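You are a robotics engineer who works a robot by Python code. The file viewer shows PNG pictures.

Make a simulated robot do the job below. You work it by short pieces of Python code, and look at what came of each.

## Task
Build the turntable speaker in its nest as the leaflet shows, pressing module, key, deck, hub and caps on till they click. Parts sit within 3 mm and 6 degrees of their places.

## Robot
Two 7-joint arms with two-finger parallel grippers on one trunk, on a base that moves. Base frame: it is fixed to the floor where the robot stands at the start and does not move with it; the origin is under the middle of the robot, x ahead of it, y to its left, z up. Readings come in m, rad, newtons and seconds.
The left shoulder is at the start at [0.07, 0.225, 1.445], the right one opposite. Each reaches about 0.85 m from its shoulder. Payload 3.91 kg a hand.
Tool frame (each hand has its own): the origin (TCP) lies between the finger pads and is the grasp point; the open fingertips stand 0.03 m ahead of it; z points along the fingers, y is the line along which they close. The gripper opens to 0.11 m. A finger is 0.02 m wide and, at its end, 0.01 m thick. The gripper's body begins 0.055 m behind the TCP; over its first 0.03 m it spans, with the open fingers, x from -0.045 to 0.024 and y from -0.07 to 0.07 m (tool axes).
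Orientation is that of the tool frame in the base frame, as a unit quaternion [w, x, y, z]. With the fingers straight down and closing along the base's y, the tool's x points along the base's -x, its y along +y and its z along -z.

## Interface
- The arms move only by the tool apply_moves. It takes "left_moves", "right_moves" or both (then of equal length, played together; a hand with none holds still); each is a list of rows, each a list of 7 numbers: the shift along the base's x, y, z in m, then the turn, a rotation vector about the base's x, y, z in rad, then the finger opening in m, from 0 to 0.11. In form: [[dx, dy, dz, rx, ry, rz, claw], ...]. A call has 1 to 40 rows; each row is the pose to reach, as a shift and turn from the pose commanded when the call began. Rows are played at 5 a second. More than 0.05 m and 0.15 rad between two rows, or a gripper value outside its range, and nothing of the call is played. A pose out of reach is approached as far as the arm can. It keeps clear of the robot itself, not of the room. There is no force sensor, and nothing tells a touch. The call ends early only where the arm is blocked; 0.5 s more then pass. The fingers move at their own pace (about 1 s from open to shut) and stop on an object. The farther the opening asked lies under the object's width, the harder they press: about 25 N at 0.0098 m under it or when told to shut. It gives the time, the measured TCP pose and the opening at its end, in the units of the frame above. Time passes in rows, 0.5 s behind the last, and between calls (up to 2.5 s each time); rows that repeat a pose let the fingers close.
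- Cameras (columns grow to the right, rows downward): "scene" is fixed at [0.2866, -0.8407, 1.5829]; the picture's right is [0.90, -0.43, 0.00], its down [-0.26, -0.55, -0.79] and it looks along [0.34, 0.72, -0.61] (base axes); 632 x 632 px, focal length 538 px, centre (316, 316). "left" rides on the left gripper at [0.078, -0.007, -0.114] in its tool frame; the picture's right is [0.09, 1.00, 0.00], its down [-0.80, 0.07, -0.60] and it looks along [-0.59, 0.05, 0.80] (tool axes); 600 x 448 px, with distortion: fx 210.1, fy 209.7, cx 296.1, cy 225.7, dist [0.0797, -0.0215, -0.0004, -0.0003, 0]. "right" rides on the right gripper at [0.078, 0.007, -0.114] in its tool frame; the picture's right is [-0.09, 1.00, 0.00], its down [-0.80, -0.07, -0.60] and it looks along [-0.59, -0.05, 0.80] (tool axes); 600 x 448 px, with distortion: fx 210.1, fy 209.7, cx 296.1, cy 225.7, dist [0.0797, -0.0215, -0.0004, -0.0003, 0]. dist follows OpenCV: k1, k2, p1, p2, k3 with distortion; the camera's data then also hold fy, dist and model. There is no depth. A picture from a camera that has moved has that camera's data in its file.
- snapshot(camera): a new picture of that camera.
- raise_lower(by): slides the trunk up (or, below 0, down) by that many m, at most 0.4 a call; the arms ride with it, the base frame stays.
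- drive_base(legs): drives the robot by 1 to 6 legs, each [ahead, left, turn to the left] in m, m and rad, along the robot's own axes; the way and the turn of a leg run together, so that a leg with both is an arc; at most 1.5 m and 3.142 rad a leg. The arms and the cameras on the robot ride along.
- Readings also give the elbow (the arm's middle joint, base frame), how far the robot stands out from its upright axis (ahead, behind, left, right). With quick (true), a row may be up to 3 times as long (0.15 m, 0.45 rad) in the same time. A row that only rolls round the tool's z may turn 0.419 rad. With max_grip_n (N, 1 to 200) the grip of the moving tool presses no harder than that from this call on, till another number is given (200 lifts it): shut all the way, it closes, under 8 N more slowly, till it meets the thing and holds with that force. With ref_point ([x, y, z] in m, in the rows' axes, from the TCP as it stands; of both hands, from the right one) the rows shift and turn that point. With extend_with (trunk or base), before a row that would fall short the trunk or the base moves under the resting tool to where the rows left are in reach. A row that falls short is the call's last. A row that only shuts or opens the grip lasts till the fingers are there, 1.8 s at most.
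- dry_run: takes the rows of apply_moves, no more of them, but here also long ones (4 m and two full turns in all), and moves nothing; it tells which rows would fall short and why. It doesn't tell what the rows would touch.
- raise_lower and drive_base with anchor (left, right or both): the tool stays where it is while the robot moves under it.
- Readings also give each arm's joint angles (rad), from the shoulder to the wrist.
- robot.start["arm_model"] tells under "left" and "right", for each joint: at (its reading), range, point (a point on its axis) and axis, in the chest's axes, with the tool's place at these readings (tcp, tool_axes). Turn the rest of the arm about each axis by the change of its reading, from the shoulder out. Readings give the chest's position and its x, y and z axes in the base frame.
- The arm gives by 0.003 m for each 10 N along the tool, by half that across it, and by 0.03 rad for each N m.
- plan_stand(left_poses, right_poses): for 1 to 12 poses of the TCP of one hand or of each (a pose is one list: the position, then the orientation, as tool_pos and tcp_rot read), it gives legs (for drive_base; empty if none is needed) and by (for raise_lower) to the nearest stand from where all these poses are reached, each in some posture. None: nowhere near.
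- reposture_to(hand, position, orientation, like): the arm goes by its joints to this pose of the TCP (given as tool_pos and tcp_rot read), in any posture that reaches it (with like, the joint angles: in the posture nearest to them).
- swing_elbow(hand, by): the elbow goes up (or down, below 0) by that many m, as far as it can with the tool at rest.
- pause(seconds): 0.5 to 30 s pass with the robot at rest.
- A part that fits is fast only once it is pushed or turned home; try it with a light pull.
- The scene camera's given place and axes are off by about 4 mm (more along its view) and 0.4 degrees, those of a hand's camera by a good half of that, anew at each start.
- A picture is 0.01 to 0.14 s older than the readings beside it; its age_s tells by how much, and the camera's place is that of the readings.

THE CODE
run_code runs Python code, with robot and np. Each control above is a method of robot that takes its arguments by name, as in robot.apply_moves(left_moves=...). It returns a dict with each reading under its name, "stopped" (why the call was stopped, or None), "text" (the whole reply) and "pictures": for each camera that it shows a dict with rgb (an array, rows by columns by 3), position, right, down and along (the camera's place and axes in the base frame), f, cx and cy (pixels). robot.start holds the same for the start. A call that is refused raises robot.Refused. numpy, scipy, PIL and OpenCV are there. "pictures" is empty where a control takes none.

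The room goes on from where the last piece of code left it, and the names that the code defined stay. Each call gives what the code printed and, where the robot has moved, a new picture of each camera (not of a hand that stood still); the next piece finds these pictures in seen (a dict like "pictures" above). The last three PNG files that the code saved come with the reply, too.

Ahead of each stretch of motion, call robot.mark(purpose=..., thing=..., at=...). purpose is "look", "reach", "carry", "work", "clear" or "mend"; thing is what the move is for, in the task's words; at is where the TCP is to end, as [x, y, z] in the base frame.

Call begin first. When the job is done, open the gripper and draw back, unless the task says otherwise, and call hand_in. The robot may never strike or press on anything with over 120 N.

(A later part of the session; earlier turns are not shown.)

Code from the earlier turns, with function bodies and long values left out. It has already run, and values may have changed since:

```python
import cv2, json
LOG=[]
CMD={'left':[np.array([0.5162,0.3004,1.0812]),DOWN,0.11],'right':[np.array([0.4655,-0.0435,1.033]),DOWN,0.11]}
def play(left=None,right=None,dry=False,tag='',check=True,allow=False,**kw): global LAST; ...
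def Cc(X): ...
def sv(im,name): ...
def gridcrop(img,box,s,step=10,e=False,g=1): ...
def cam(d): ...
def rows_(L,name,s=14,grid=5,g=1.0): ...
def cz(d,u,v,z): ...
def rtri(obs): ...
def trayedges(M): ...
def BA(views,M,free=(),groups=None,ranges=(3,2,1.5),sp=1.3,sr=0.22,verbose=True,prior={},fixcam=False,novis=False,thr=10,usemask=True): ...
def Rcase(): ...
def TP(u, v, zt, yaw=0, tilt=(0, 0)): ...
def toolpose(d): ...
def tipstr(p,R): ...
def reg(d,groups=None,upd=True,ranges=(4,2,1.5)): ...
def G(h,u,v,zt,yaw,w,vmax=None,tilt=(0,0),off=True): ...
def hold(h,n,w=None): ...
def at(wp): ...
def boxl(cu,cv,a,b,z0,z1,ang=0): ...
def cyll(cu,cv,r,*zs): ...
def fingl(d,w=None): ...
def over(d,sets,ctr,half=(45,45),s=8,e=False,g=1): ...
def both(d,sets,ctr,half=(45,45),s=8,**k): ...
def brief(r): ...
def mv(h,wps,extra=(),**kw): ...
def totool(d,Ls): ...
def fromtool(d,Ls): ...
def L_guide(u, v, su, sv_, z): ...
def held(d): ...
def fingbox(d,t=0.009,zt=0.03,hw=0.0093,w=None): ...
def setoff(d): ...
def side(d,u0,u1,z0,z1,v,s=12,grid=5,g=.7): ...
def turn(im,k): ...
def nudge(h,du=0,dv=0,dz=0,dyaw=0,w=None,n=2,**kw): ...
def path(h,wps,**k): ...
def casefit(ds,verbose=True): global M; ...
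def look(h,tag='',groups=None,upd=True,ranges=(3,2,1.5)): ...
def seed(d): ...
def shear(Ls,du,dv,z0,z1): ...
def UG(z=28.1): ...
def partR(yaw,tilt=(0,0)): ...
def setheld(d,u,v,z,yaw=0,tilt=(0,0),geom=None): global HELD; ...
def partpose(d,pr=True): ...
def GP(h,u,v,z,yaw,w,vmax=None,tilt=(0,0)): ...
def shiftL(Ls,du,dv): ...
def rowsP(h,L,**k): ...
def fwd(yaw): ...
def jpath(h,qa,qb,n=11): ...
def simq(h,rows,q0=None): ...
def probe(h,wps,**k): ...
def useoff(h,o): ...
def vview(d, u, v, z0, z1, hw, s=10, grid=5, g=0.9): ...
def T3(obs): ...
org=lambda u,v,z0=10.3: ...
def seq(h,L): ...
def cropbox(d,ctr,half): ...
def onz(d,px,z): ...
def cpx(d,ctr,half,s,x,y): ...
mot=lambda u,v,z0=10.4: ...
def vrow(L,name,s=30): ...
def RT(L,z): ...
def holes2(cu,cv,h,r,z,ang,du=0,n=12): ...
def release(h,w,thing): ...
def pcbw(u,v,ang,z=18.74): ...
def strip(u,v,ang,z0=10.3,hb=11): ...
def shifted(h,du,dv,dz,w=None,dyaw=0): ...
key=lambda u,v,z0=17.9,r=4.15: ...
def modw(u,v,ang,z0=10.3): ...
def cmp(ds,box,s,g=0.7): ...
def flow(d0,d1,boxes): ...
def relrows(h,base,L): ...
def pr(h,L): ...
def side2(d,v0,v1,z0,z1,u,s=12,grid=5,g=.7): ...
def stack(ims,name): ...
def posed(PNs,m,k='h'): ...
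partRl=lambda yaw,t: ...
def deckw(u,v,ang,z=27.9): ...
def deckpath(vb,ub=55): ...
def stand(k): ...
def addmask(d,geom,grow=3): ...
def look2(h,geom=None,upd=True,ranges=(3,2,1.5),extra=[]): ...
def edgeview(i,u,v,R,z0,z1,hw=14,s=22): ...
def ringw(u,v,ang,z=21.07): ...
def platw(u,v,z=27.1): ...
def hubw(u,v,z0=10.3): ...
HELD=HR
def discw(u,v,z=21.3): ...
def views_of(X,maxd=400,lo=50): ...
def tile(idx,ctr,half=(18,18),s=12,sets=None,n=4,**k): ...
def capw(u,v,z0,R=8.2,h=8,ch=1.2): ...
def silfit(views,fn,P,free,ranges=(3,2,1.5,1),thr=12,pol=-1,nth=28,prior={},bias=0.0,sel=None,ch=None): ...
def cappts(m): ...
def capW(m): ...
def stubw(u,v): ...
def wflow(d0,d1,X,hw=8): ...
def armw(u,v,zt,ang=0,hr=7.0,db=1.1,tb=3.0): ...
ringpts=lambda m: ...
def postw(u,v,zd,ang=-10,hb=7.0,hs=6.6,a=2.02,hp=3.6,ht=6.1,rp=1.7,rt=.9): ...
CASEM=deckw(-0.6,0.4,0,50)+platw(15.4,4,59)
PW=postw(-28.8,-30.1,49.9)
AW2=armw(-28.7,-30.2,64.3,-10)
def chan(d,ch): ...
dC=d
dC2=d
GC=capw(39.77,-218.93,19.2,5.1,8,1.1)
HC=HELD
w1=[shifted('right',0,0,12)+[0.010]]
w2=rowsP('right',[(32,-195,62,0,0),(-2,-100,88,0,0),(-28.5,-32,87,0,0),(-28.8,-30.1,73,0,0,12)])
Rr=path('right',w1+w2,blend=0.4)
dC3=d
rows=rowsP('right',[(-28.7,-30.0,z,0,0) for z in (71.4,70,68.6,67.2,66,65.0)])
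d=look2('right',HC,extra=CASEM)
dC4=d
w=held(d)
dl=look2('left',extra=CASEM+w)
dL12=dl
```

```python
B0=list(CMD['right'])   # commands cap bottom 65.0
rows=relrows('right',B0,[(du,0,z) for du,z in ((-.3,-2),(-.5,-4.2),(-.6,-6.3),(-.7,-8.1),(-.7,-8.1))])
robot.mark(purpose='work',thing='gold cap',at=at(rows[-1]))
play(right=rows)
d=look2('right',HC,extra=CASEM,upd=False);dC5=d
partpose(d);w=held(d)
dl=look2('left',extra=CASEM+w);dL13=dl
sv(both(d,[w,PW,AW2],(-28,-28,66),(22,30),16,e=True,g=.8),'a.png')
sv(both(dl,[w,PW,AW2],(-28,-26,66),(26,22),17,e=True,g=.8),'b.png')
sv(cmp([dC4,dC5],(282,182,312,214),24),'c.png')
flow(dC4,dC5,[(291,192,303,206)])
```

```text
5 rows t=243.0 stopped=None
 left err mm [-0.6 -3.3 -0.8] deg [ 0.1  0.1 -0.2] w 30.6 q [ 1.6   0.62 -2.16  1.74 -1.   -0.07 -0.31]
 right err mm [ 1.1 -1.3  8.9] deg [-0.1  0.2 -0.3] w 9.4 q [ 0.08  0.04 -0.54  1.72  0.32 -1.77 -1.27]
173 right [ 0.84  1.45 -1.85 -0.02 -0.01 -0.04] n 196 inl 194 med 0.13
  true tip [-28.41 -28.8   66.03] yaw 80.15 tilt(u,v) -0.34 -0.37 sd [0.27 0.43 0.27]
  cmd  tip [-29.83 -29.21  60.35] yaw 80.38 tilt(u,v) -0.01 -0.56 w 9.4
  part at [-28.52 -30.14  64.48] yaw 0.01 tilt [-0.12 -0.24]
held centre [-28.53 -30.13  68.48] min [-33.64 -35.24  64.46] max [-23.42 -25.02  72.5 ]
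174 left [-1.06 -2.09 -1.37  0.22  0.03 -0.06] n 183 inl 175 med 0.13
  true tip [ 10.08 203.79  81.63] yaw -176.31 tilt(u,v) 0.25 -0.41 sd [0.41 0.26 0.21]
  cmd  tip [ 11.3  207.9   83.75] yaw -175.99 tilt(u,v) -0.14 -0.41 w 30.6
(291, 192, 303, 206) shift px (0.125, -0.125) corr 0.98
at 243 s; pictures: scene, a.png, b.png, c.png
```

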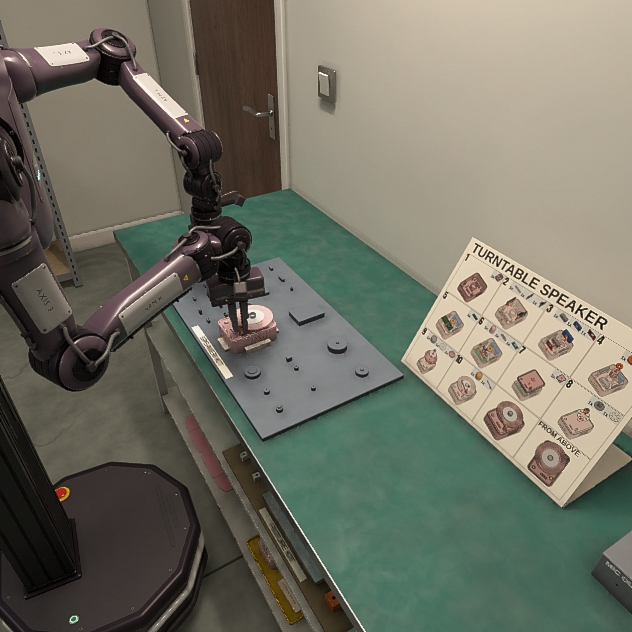

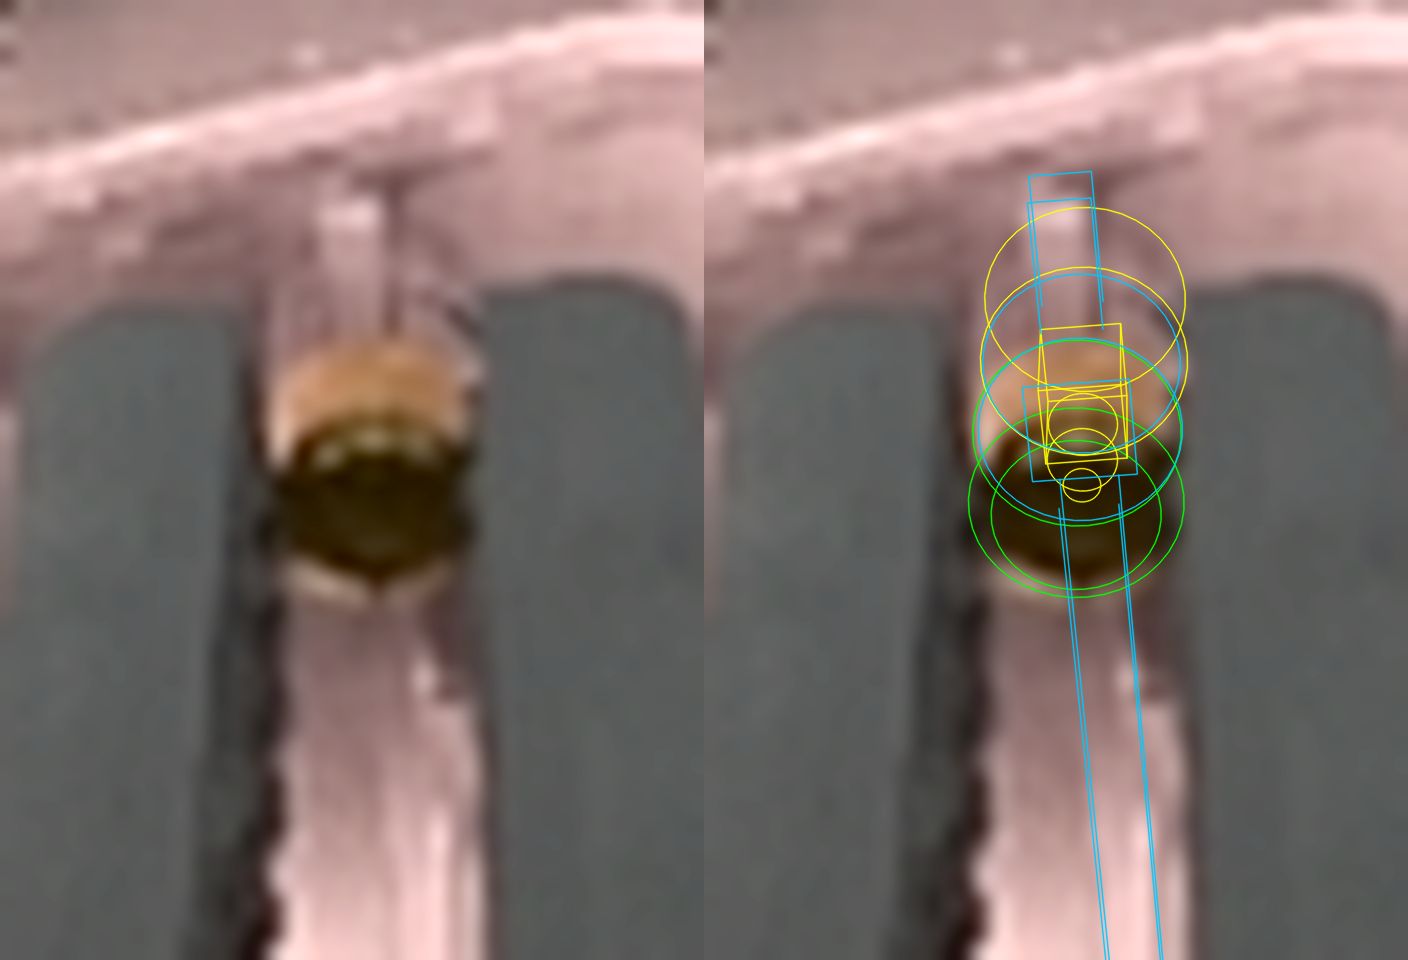

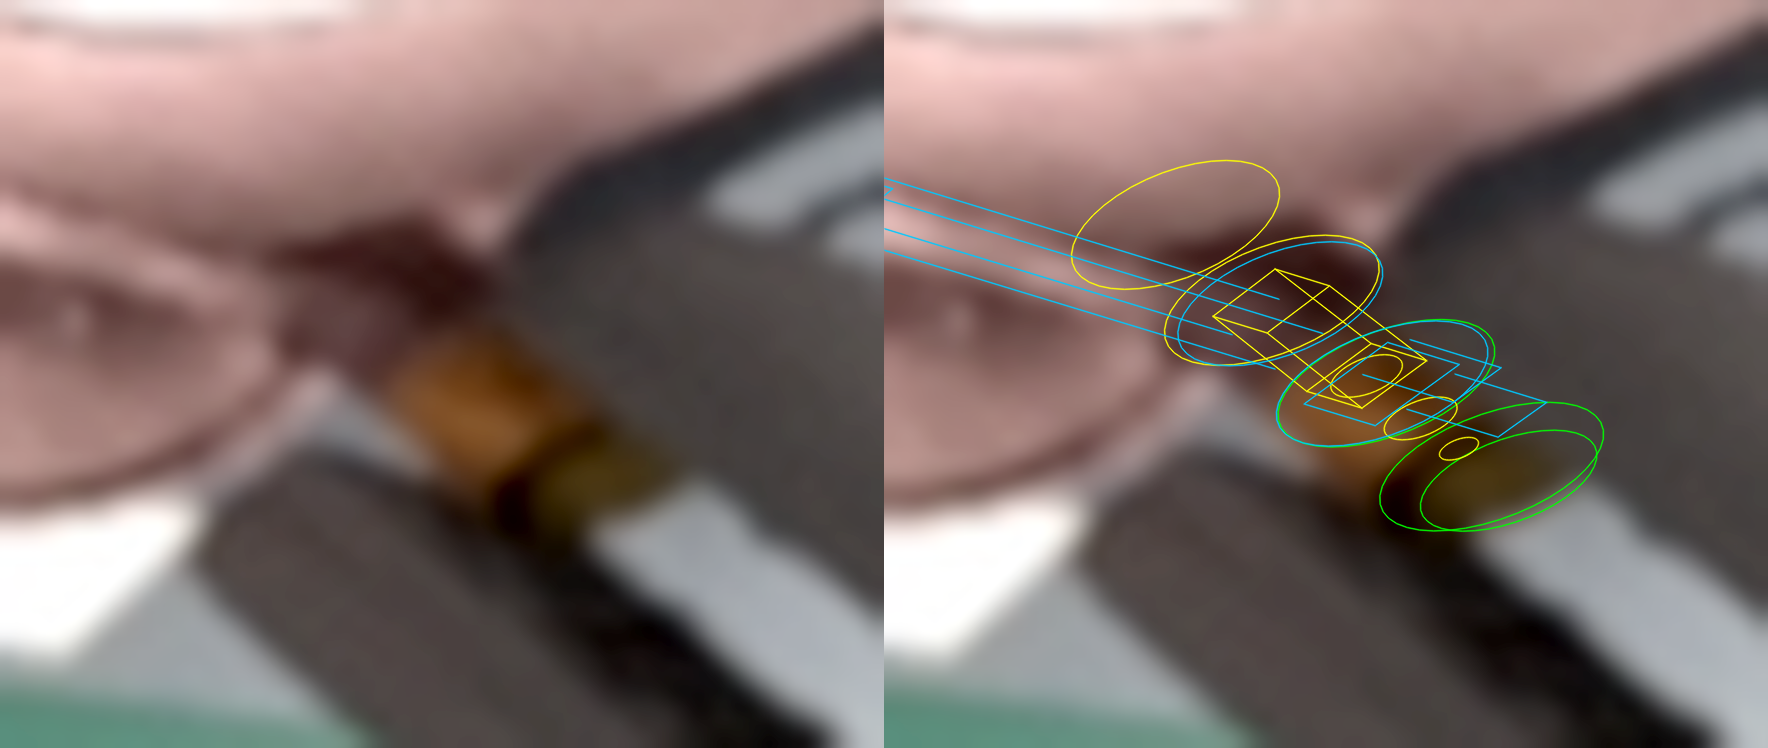

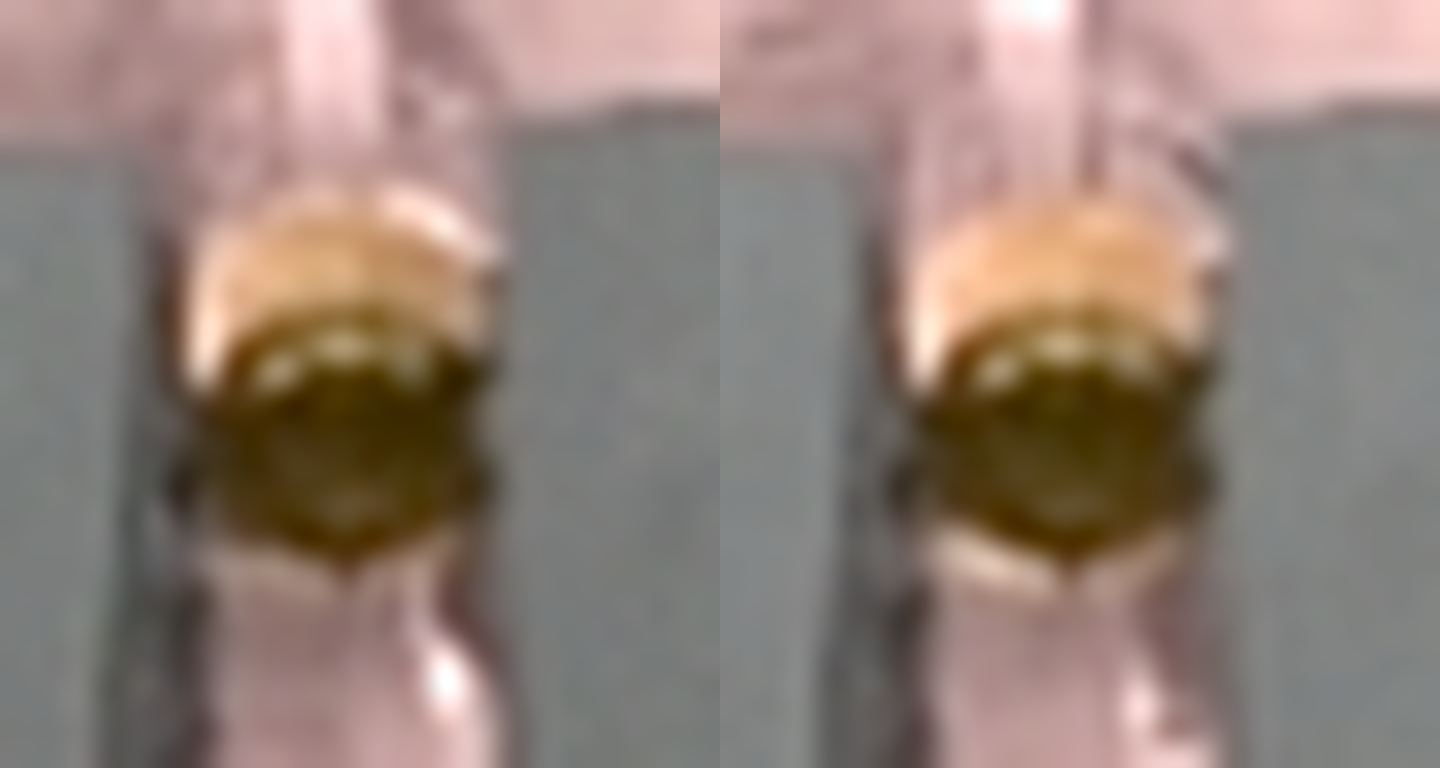

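```python
rows=relrows('right',B0,[(du,0,z) for du,z in ((-.5,-4),(-.3,-1),(-.2,0.8),(-.2,2.0),(-.2,2.0))])
robot.mark(purpose='work',thing='gold cap',at=at(rows[-1]))
play(right=rows)
d=look2('right',HC,extra=CASEM,upd=False);dC6=d
partpose(d);w=held(d)
dl=look2('left',extra=CASEM+w);dL14=dl
sv(cmp([dC4,dC5,dC6],(275,160,335,235),9),'c.png')
sv(np.hstack([over(x,[],(-28,-22,62),(28,26),11,e=True,g=.8) for x in (dL12,dL13,dL14)]),'b.png')
flow(dC5,dC6,[(291,192,303,206),(288,178,303,190),(300,160,330,182),(230,175,270,195)])
for a,b in((dC5,dC6),(dL13,dL14)):
    for X in [(-50,-38,49),(50,-38,49),(-39.3,26.3,51),(-38.9,-10.8,52),(-20,20,62)]:
        wflow(a,b,X,6)
    print()
```

```text
5 rows t=244.1 stopped=None
 left err mm [ 0.7 -3.2 -0.7] deg [ 0.1  0.1 -0.1] w 30.6 q [ 1.61  0.62 -2.16  1.74 -1.   -0.07 -0.31]
 right err mm [ 0.5  0.1 -0.7] deg [-0.4  0.4 -0.2] w 9.3 q [ 0.08  0.04 -0.54  1.72  0.32 -1.78 -1.27]
175 right [ 0.69  0.31 -1.16 -0.12 -0.12 -0.07] n 197 inl 196 med 0.13
  true tip [-28.19 -28.28  67.88] yaw 80.18 tilt(u,v) -0.27 0.01 sd [0.28 0.44 0.27]
  cmd  tip [-29.33 -29.21  70.45] yaw 80.38 tilt(u,v) -0.01 -0.56 w 9.3
  part at [-28.31 -29.62  66.33] yaw 0.03 tilt [-0.06  0.14]
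held centre [-28.3  -29.61  70.32] min [-33.41 -34.72  66.31] max [-23.19 -24.51  74.34]
176 left [-1.17 -2.07 -1.49  0.22  0.01 -0.06] n 182 inl 167 med 0.13
  true tip [ 10.69 204.21  81.64] yaw -176.27 tilt(u,v) 0.23 -0.39 sd [0.41 0.26 0.21]
  cmd  tip [ 11.3  207.9   83.75] yaw -175.99 tilt(u,v) -0.14 -0.41 w 30.6
(291, 192, 303, 206) shift px (-0.125, 0.25) corr 0.97
(288, 178, 303, 190) shift px (0.0, 0.0) corr 0.97
(300, 160, 330, 182) shift px (-0.25, -0.25) corr 0.96
(230, 175, 270, 195) shift px (0.125, -0.75) corr 0.88
(-50, -38, 49) px [319. 172.] shift [0.25 1.5 ] corr 0.97  per mm up [0.11 0.48] per mm u [-1.22  0.31]
(50, -38, 49) px [206. 199.] shift [-0.625  1.   ] corr 0.98  per mm up [-0.4   0.56] per mm u [-1.06  0.25]
(-39.3, 26.3, 51) px [322. 236.] shift [-0.5    1.625] corr 0.98  per mm up [0.1  0.64] per mm u [-1.   0.2]
(-38.9, -10.8, 52) px [313. 205.] shift [0.125 1.625] corr 1.00  per mm up [0.07 0.58] per mm u [-1.11  0.25]
(-20, 20, 62) px [301. 243.] shift [-0.125  1.125] corr 0.99  per mm up [0.02 0.69] per mm u [-1.03  0.21]

(-50, -38, 49) px [501. 256.] shift [0.    1.125] corr 0.95  per mm up [0.72 0.64] per mm u [ 0.66 -0.63]
(50, -38, 49) px [588. 172.] shift [1.5  0.75] corr 0.92  per mm up [1.26 0.47] per mm u [ 1.1  -1.12]
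(-39.3, 26.3, 51) px [452. 243.] shift [0.125 0.375] corr 0.96  per mm up [0.57 0.61] per mm u [ 0.56 -0.69]
(-38.9, -10.8, 52) px [487. 248.] shift [-0.5    0.875] corr 0.87  per mm up [0.7  0.63] per mm u [ 0.65 -0.68]
(-20, 20, 62) px [477. 237.] shift [0.125 0.25 ] corr 0.98  per mm up [0.73 0.65] per mm u [ 0.69 -0.78]
at 244 s; pictures: scene, c.png, b.png
```

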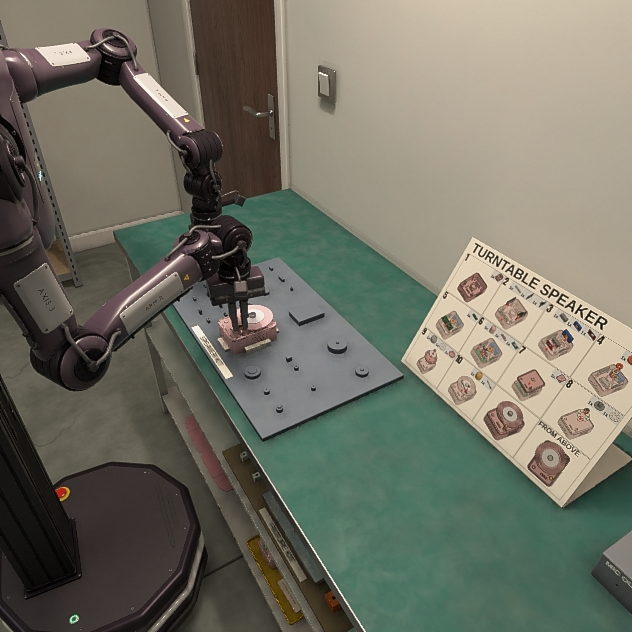

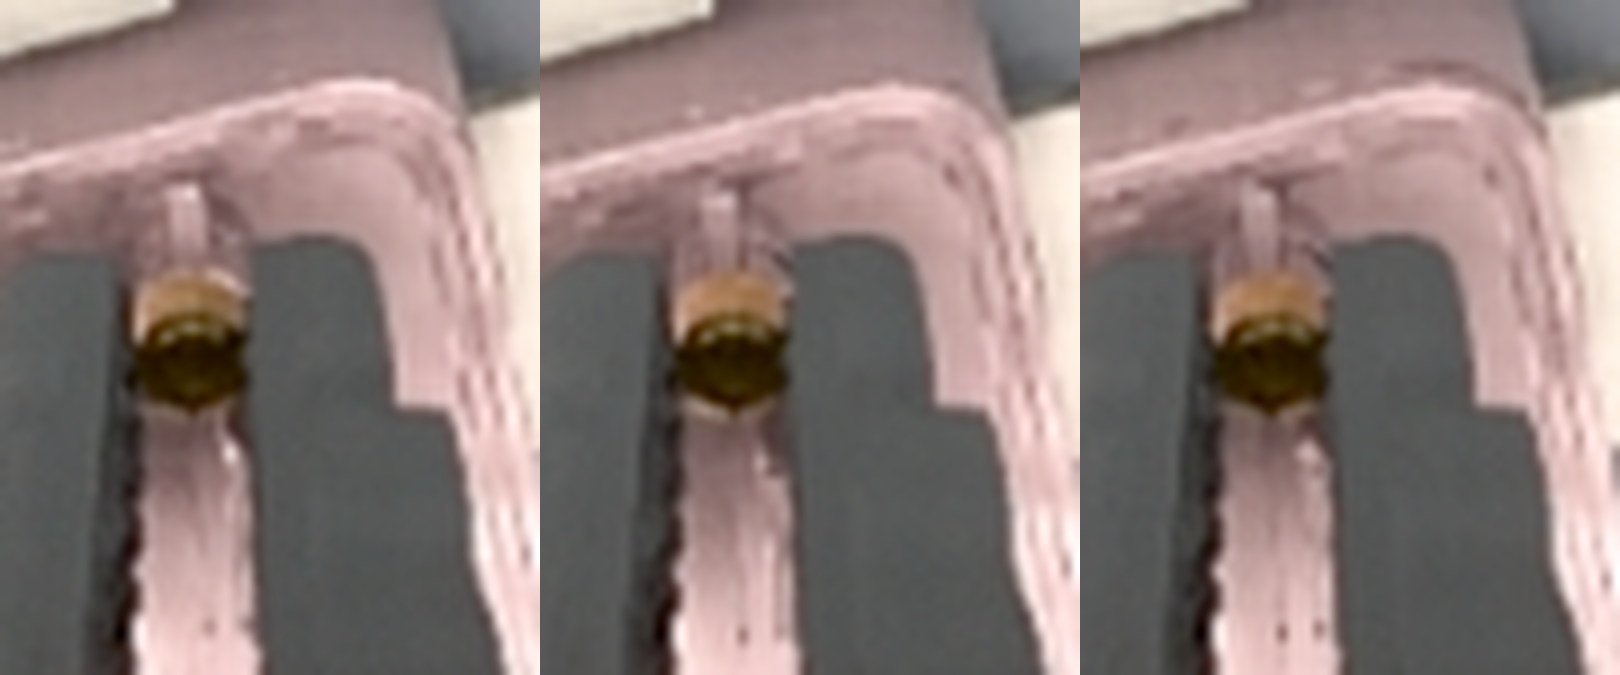

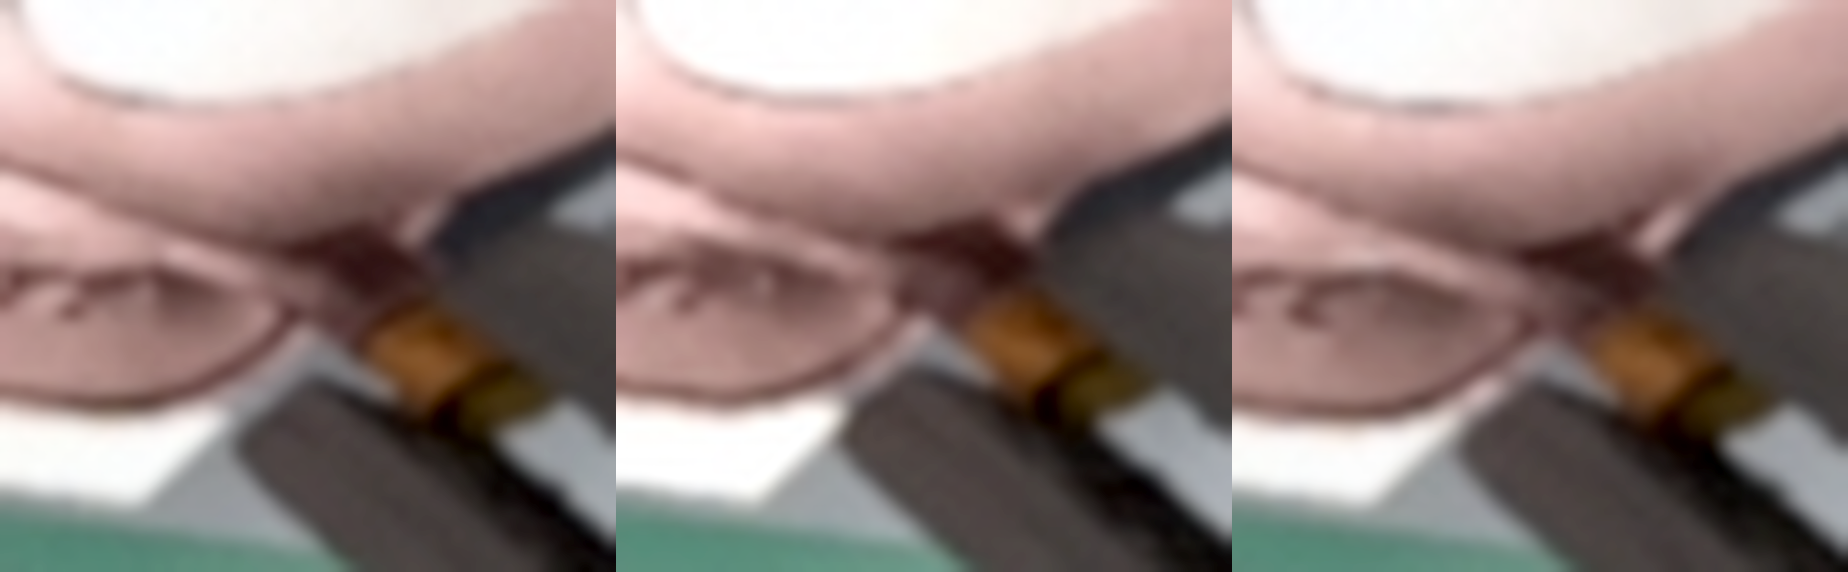

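```python
sv(np.vstack([gridcrop(x['rgb'],(200,145,350,215),11,0,False,1) for x in (dC5,dC6)]),'a.png')
for X in [(20,-42.5,30),(0,-42.5,30),(30,-42.5,30),(-45,-42.5,12),(45,-42.5,12),(-52,-39,12),(-30,-48,17.8),(30,-48,17.8),(-20,-42.5,49),(10,-42.5,49)]:
    wflow(dC5,dC6,X,5)
sv(np.hstack([gridcrop(x['rgb'],(415,130,600,275),5,0,False,1) for x in (dL13,dL14)]),'b.png')
```

```text
(20, -42.5, 30) px [241. 178.] shift [-4.  1.] corr 0.95  per mm up [-0.23  0.44] per mm u [-1.02  0.26]
(0, -42.5, 30) px [262. 173.] shift [-4.     1.125] corr 0.95  per mm up [-0.14  0.43] per mm u [-1.05  0.27]
(30, -42.5, 30) px [231. 180.] shift [-0.375 -0.375] corr 0.92  per mm up [-0.27  0.45] per mm u [-1.01  0.25]
(-45, -42.5, 12) px [310. 153.] shift [1.5   0.375] corr 0.95  per mm up [0.05 0.34] per mm u [-1.04  0.29]
(45, -42.5, 12) px [222. 176.] shift [ 0.125 -0.125] corr 0.98  per mm up [-0.29  0.4 ] per mm u [-0.93  0.23]
(-52, -39, 12) px [318. 155.] shift [-2.875 -0.125] corr 0.91  per mm up [0.08 0.34] per mm u [-1.05  0.28]
(-30, -48, 17.8) px [293. 154.] shift [-0.125  0.   ] corr 1.00  per mm up [-0.02  0.35] per mm u [-1.06  0.29]
(30, -48, 17.8) px [232. 170.] shift [-0.125  0.125] corr 1.00  per mm up [-0.26  0.4 ] per mm u [-0.98  0.25]
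(-20, -42.5, 49) px [282. 176.] shift [-0.125  1.5  ] corr 0.97  per mm up [-0.07  0.49] per mm u [-1.17  0.3 ]
(10, -42.5, 49) px [247. 184.] shift [1.75  0.625] corr 0.92  per mm up [-0.22  0.51] per mm u [-1.12  0.28]
at 244 s; pictures: a.png, b.png
```

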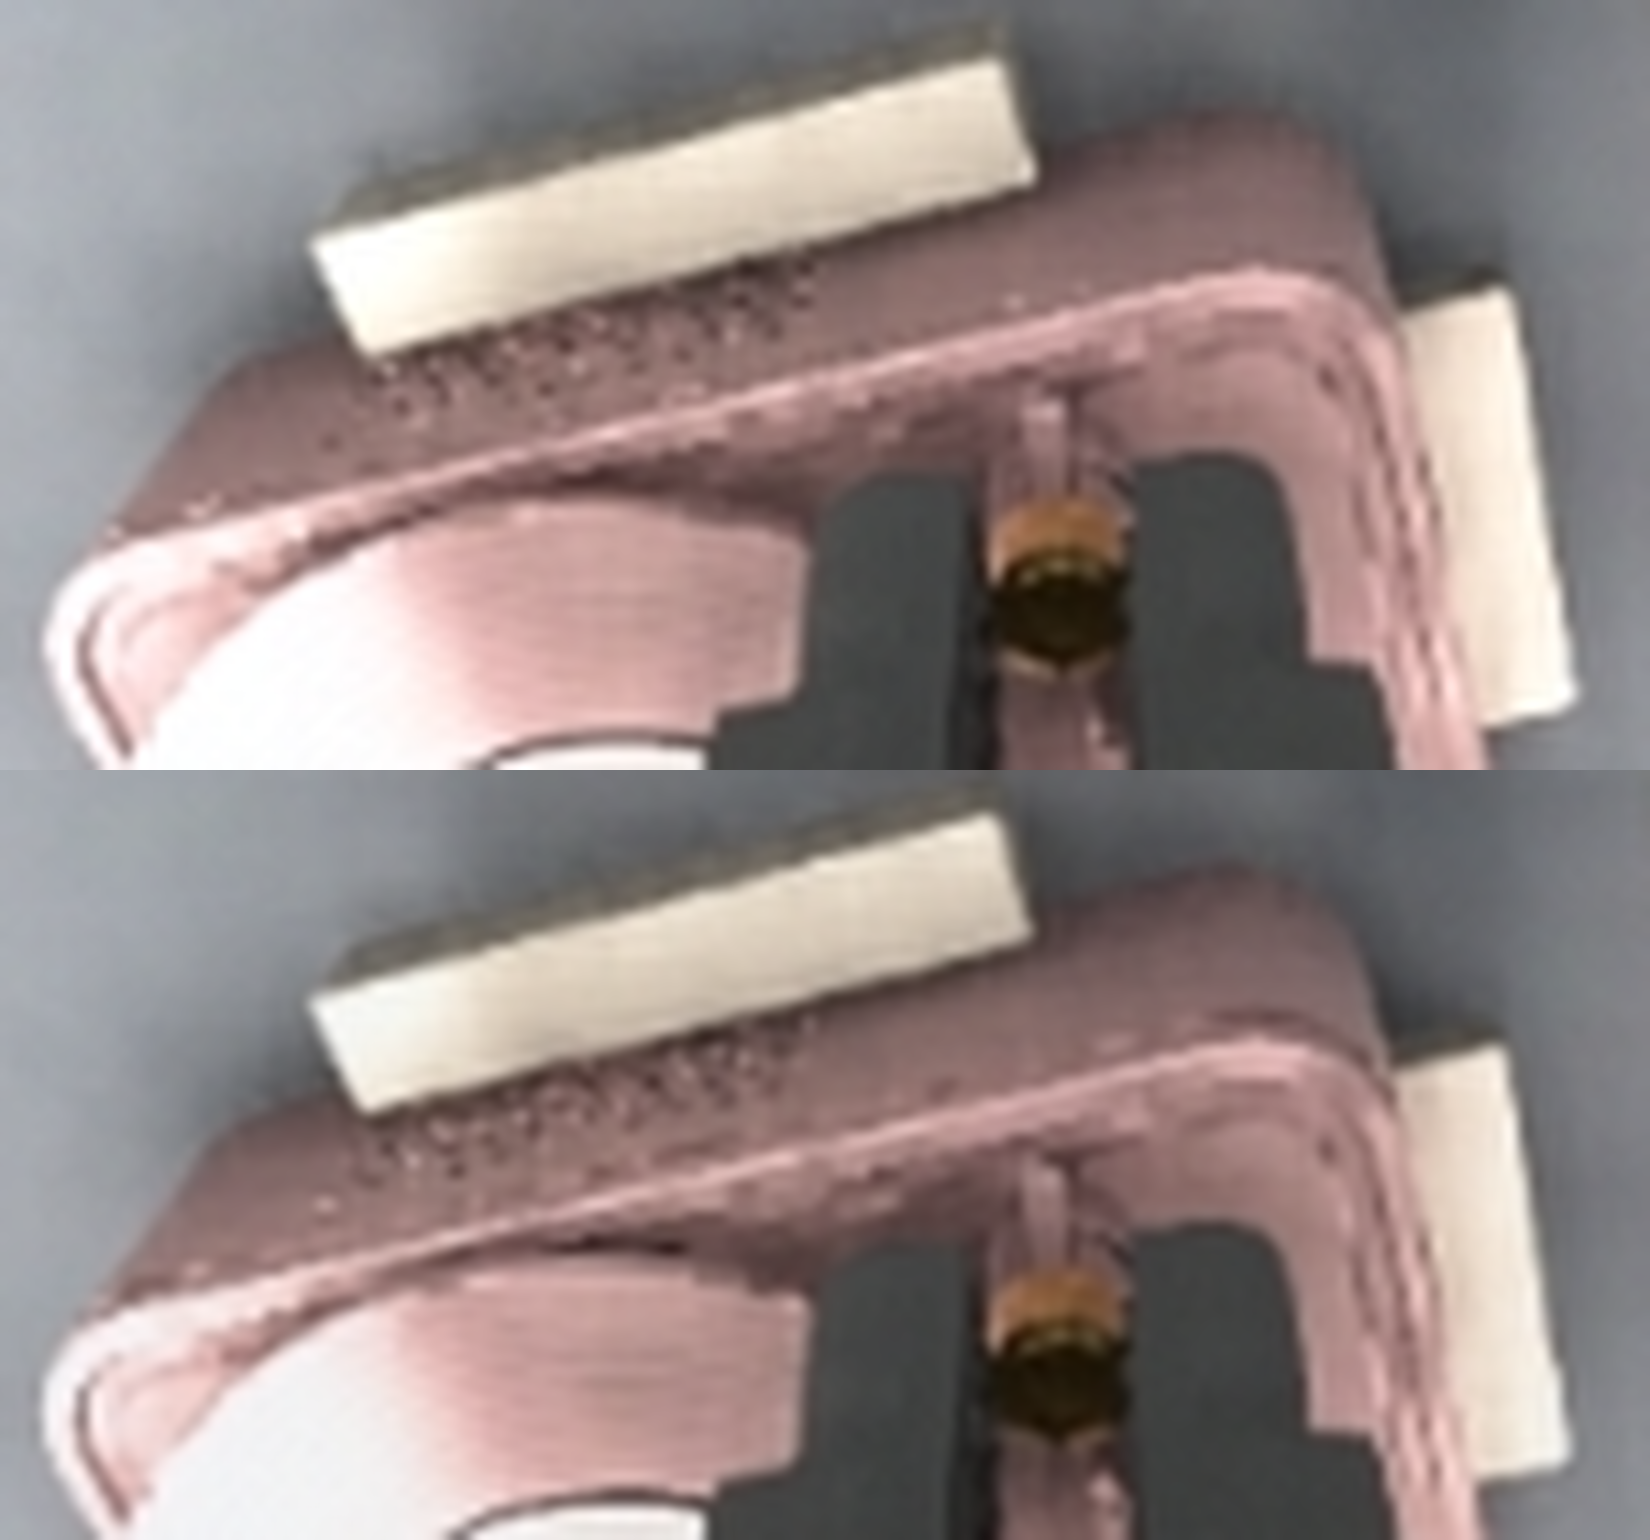

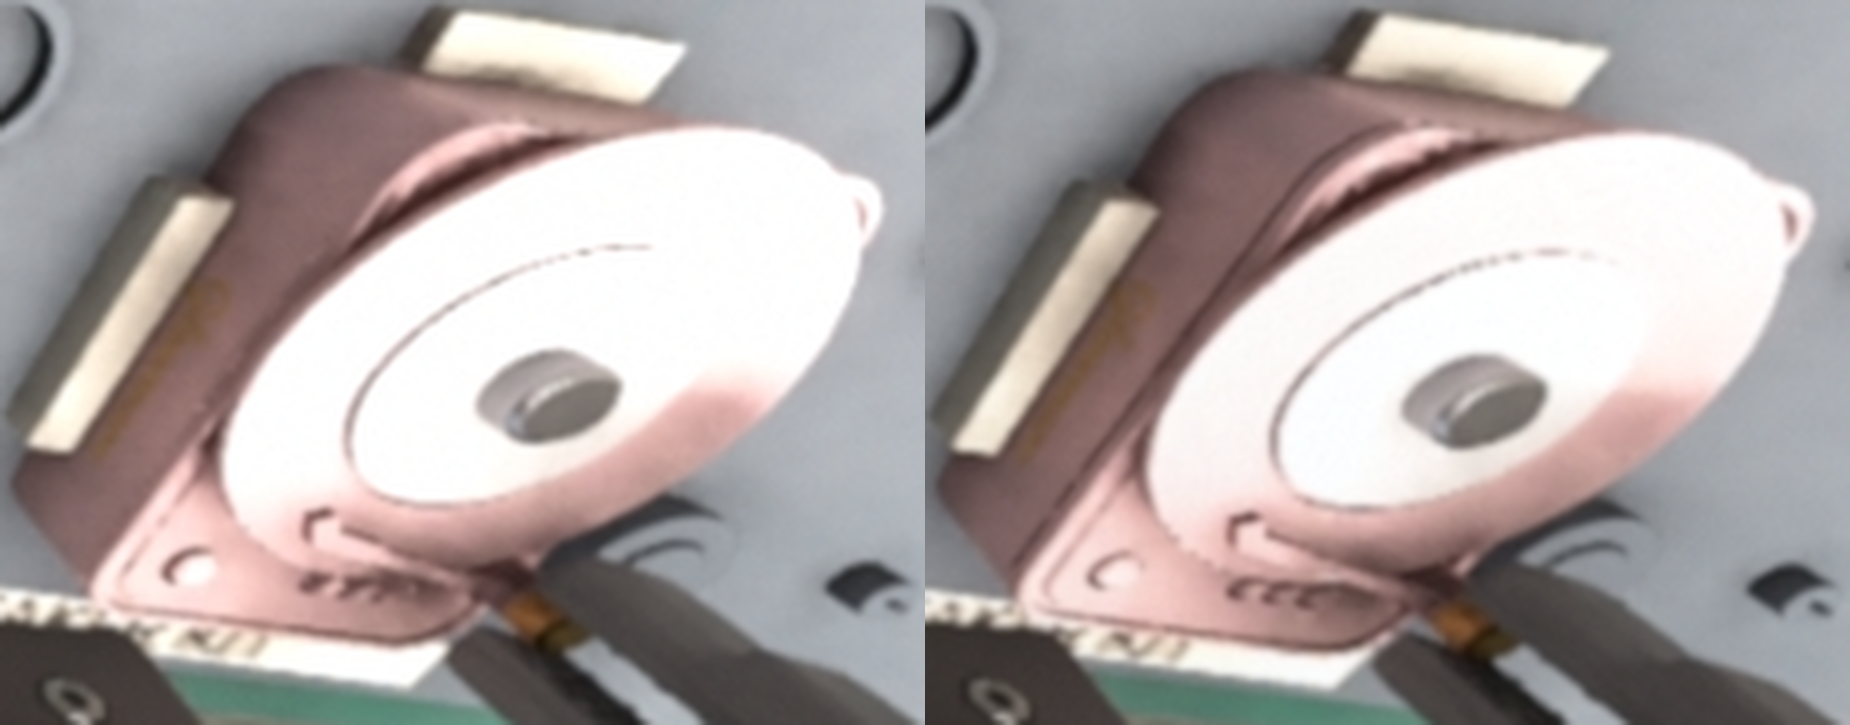

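```python
for k in range(105,177):
    d=LOG[k]
    if d['cam']=='scene' or 'cmd' not in d: print(k,d['cam']);continue
    try:
        p,R=toolpose(d);t=Cc(p+R.apply([0,0,.03]));c=Cc(d['cmd'][0]+d['cmd'][1].apply([0,0,.03]))
        print(k,d['cam'][0],'tip',np.round(t,1),'true-cmd',np.round(t-c,2),'w %.1f'%(d['w']*1000))
    except Exception as e: print(k,e)
```

```text
105 l tip [-39.2  26.7  47.8] true-cmd [-0.96 -3.19 -1.68] w 7.3
106 l tip [-39.4  26.5  46.1] true-cmd [-1.27 -3.   -1.83] w 11.6
107 r tip [142.1  -2.7  25.2] true-cmd [-1.29 -0.91 -2.74] w 84.2
108 l tip [107.8 151.5  27. ] true-cmd [-1.43 -3.34 -1.79] w 58.1
109 r tip [-6.6  0.4 67.4] true-cmd [ 0.38 -0.52 -1.34] w 84.2
110 l tip [107.4 150.9  18.8] true-cmd [-1.86 -4.02 -1.79] w 54.3
111 r tip [-7.4  0.  54.4] true-cmd [-0.27 -0.92 -2.27] w 84.2
112 l tip [107.3 151.4  18.6] true-cmd [-1.95 -3.6  -1.97] w 48.8
113 r tip [-6.7  0.6 48.6] true-cmd [ 0.13 -0.52 -1.72] w 84.2
114 r tip [-6.3  0.4 46.8] true-cmd [ 0.45 -0.63  6.95] w 84.6
115 r tip [-6.3  0.3 47.2] true-cmd [ 0.49 -0.65 -3.91] w 84.3
116 r tip [-6.9  0.8 47.1] true-cmd [-0.08 -0.2  -2.01] w 92.2
117 r tip [ 149.2 -133.5   33.6] true-cmd [-1.61  0.5  -2.61] w 99.3
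118 l tip [17.   4.2 55.2] true-cmd [-1.38 -4.15 -1.46] w 49.1
119 r tip [ 151.5 -134.    22.8] true-cmd [-0.33  0.48 -2.3 ] w 96.3
120 l tip [17.5  6.4 50.5] true-cmd [-1.29 -2.73 -1.3 ] w 49.1
121 r tip [ 150.9 -134.4   22. ] true-cmd [-0.88  0.11 -3.06] w 88.8
122 l tip [16.9  5.9 50.1] true-cmd [-1.84 -2.28 -1.18] w 54.2
123 l tip [ 32.9 157.6  23.1] true-cmd [-0.92 -2.82 -2.61] w 16.4
124 l tip [ 32.6 156.4  12.7] true-cmd [-1.19 -3.57 -2.21] w 7.2
125 l tip [15.9  4.3 65.9] true-cmd [-1.34 -2.49 -1.97] w 7.2
126 l tip [15.8  3.4 60.6] true-cmd [-1.57 -3.07 -1.85] w 7.2
127 l tip [16.2  3.3 55.3] true-cmd [-1.15 -3.18  4.75] w 7.2
128 l tip [15.9  3.7 56.6] true-cmd [-1.48 -2.83 -3.29] w 7.2
129 l tip [16.1  3.6 55.4] true-cmd [-1.32 -2.93 -1.9 ] w 12.3
130 r tip [15.7  3.3 67.5] true-cmd [ 0.07 -0.9  -1.77] w 88.8
131 l tip [ 10.7 204.3  81.3] true-cmd [-0.56 -3.61 -2.41] w 30.6
132 scene
133 r tip [15.5  4.  54.1] true-cmd [-0.35 -0.53 -1.72] w 88.8
134 l tip [ 10.7 204.4  81.4] true-cmd [-0.58 -3.49 -2.38] w 30.6
135 r tip [16.2  4.  53.3] true-cmd [ 0.35 -0.52 -2.56] w 98.6
136 r tip [ 150.2 -227.4   25.7] true-cmd [-0.62  1.2  -2.57] w 61.7
137 r tip [ 149.7 -228.4   18.7] true-cmd [-1.5   1.09 -1.81] w 51.0
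138 l tip [ 10.7 203.7  81.5] true-cmd [-0.56 -4.17 -2.24] w 30.6
139 r tip [16.1  4.1 64.8] true-cmd [ 0.8  -0.5  -3.29] w 51.0
140 l tip [ 10.8 204.4  81.4] true-cmd [-0.53 -3.52 -2.39] w 30.6
141 r tip [15.   4.2 59.5] true-cmd [ 0.   -0.31 -2.39] w 51.0
142 r tip [15.2  4.6 60. ] true-cmd [ 0.24  0.04 -1.9 ] w 56.8
143 l tip [ 10.8 204.4  81.4] true-cmd [-0.51 -3.53 -2.4 ] w 30.6
144 r tip [  -6.9 -125.2   21.3] true-cmd [ 0.1   0.3  -2.98] w 25.8
145 l tip [ 10.8 203.9  81.4] true-cmd [-0.51 -4.03 -2.3 ] w 30.6
146 r tip [  -6.9 -126.1   12.8] true-cmd [-0.11  0.06 -2.33] w 14.8
147 r tip [15.4  4.7 69.4] true-cmd [-0.44  0.36 -3.8 ] w 14.8
148 l tip [ 10.6 204.1  81.5] true-cmd [-0.68 -3.79 -2.29] w 30.6
149 r tip [15.9  4.1 63.6] true-cmd [-0.12 -0.05 -1.31] w 14.8
150 r tip [16.9  4.1 61.5] true-cmd [0.87 0.   4.42] w 14.9
151 r tip [15.9  4.  63.9] true-cmd [-0.16 -0.16 -3.14] w 14.9
152 l tip [ 10.8 204.4  81.5] true-cmd [-0.54 -3.49 -2.21] w 30.6
153 r tip [15.6  3.9 61.2] true-cmd [-0.61 -0.25 -2.33] w 23.5
154 l tip [ 10.6 204.4  81.4] true-cmd [-0.69 -3.51 -2.38] w 30.6
155 r tip [  40.2 -148.4   30.5] true-cmd [ 0.31  0.51 -2.28] w 19.8
156 l tip [ 10.7 203.9  81.5] true-cmd [-0.62 -3.99 -2.21] w 30.6
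157 r tip [  40.3 -149.6   22.8] true-cmd [ 0.62  0.27 -1.45] w 9.2
158 r tip [-28.3 -29.7  78. ] true-cmd [ 1.44  0.54 -1.29] w 9.2
159 l tip [ 10.6 204.2  81.4] true-cmd [-0.66 -3.75 -2.33] w 30.6
160 r tip [-28.9 -30.2  65.5] true-cmd [ 0.59  0.38 -1.45] w 9.2
161 l tip [ 10.7 204.2  81.4] true-cmd [-0.63 -3.72 -2.37] w 30.6
162 r tip [-28.4 -30.5  61.4] true-cmd [ 1.    0.14 -0.05] w 9.2
163 l tip [ 10.4 204.1  81.6] true-cmd [-0.86 -3.75 -2.17] w 30.6
164 r tip [-29.2 -31.   58.7] true-cmd [ 0.2  -0.33 -2.83] w 18.1
165 l tip [ 10.7 204.1  81.4] true-cmd [-0.64 -3.83 -2.39] w 30.6
166 r tip [  38.4 -219.4   29.3] true-cmd [-0.99 -0.14 -3.42] w 20.3
167 l tip [ 10.9 203.7  81.5] true-cmd [-0.45 -4.21 -2.21] w 30.6
168 r tip [  39.5 -217.5   20.8] true-cmd [-0.68  1.44 -2.85] w 9.3
169 r tip [-29.2 -27.7  74.3] true-cmd [ 0.19  1.15 -2.3 ] w 9.3
170 l tip [ 10.7 204.   81.4] true-cmd [-0.65 -3.93 -2.33] w 30.6
171 r tip [-28.  -28.9  67.5] true-cmd [ 1.17  0.33 -0.91] w 9.3
172 l tip [ 10.6 204.2  81.5] true-cmd [-0.68 -3.69 -2.26] w 30.6
173 r tip [-28.4 -28.8  66. ] true-cmd [1.43 0.42 5.68] w 9.4
174 l tip [ 10.1 203.8  81.6] true-cmd [-1.22 -4.11 -2.12] w 30.6
175 r tip [-28.2 -28.3  67.9] true-cmd [ 1.14  0.93 -2.58] w 9.3
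176 l tip [ 10.7 204.2  81.6] true-cmd [-0.61 -3.69 -2.11] w 30.6
at 244 s; pictures: none, as the robot has not moved
```

```python
def lab(im,t):
    im=im.copy();cv2.putText(im,str(t),(4,18),0,.7,(0,255,255),2);return im
ims=[lab(side(LOG[i],-60,60,36,54,42.9,s=14,grid=100,g=.8),i) for i in (148,152,154,172,174,176)]
sv(np.vstack(ims),'a.png')
```

```text
at 244 s; pictures: a.png
```

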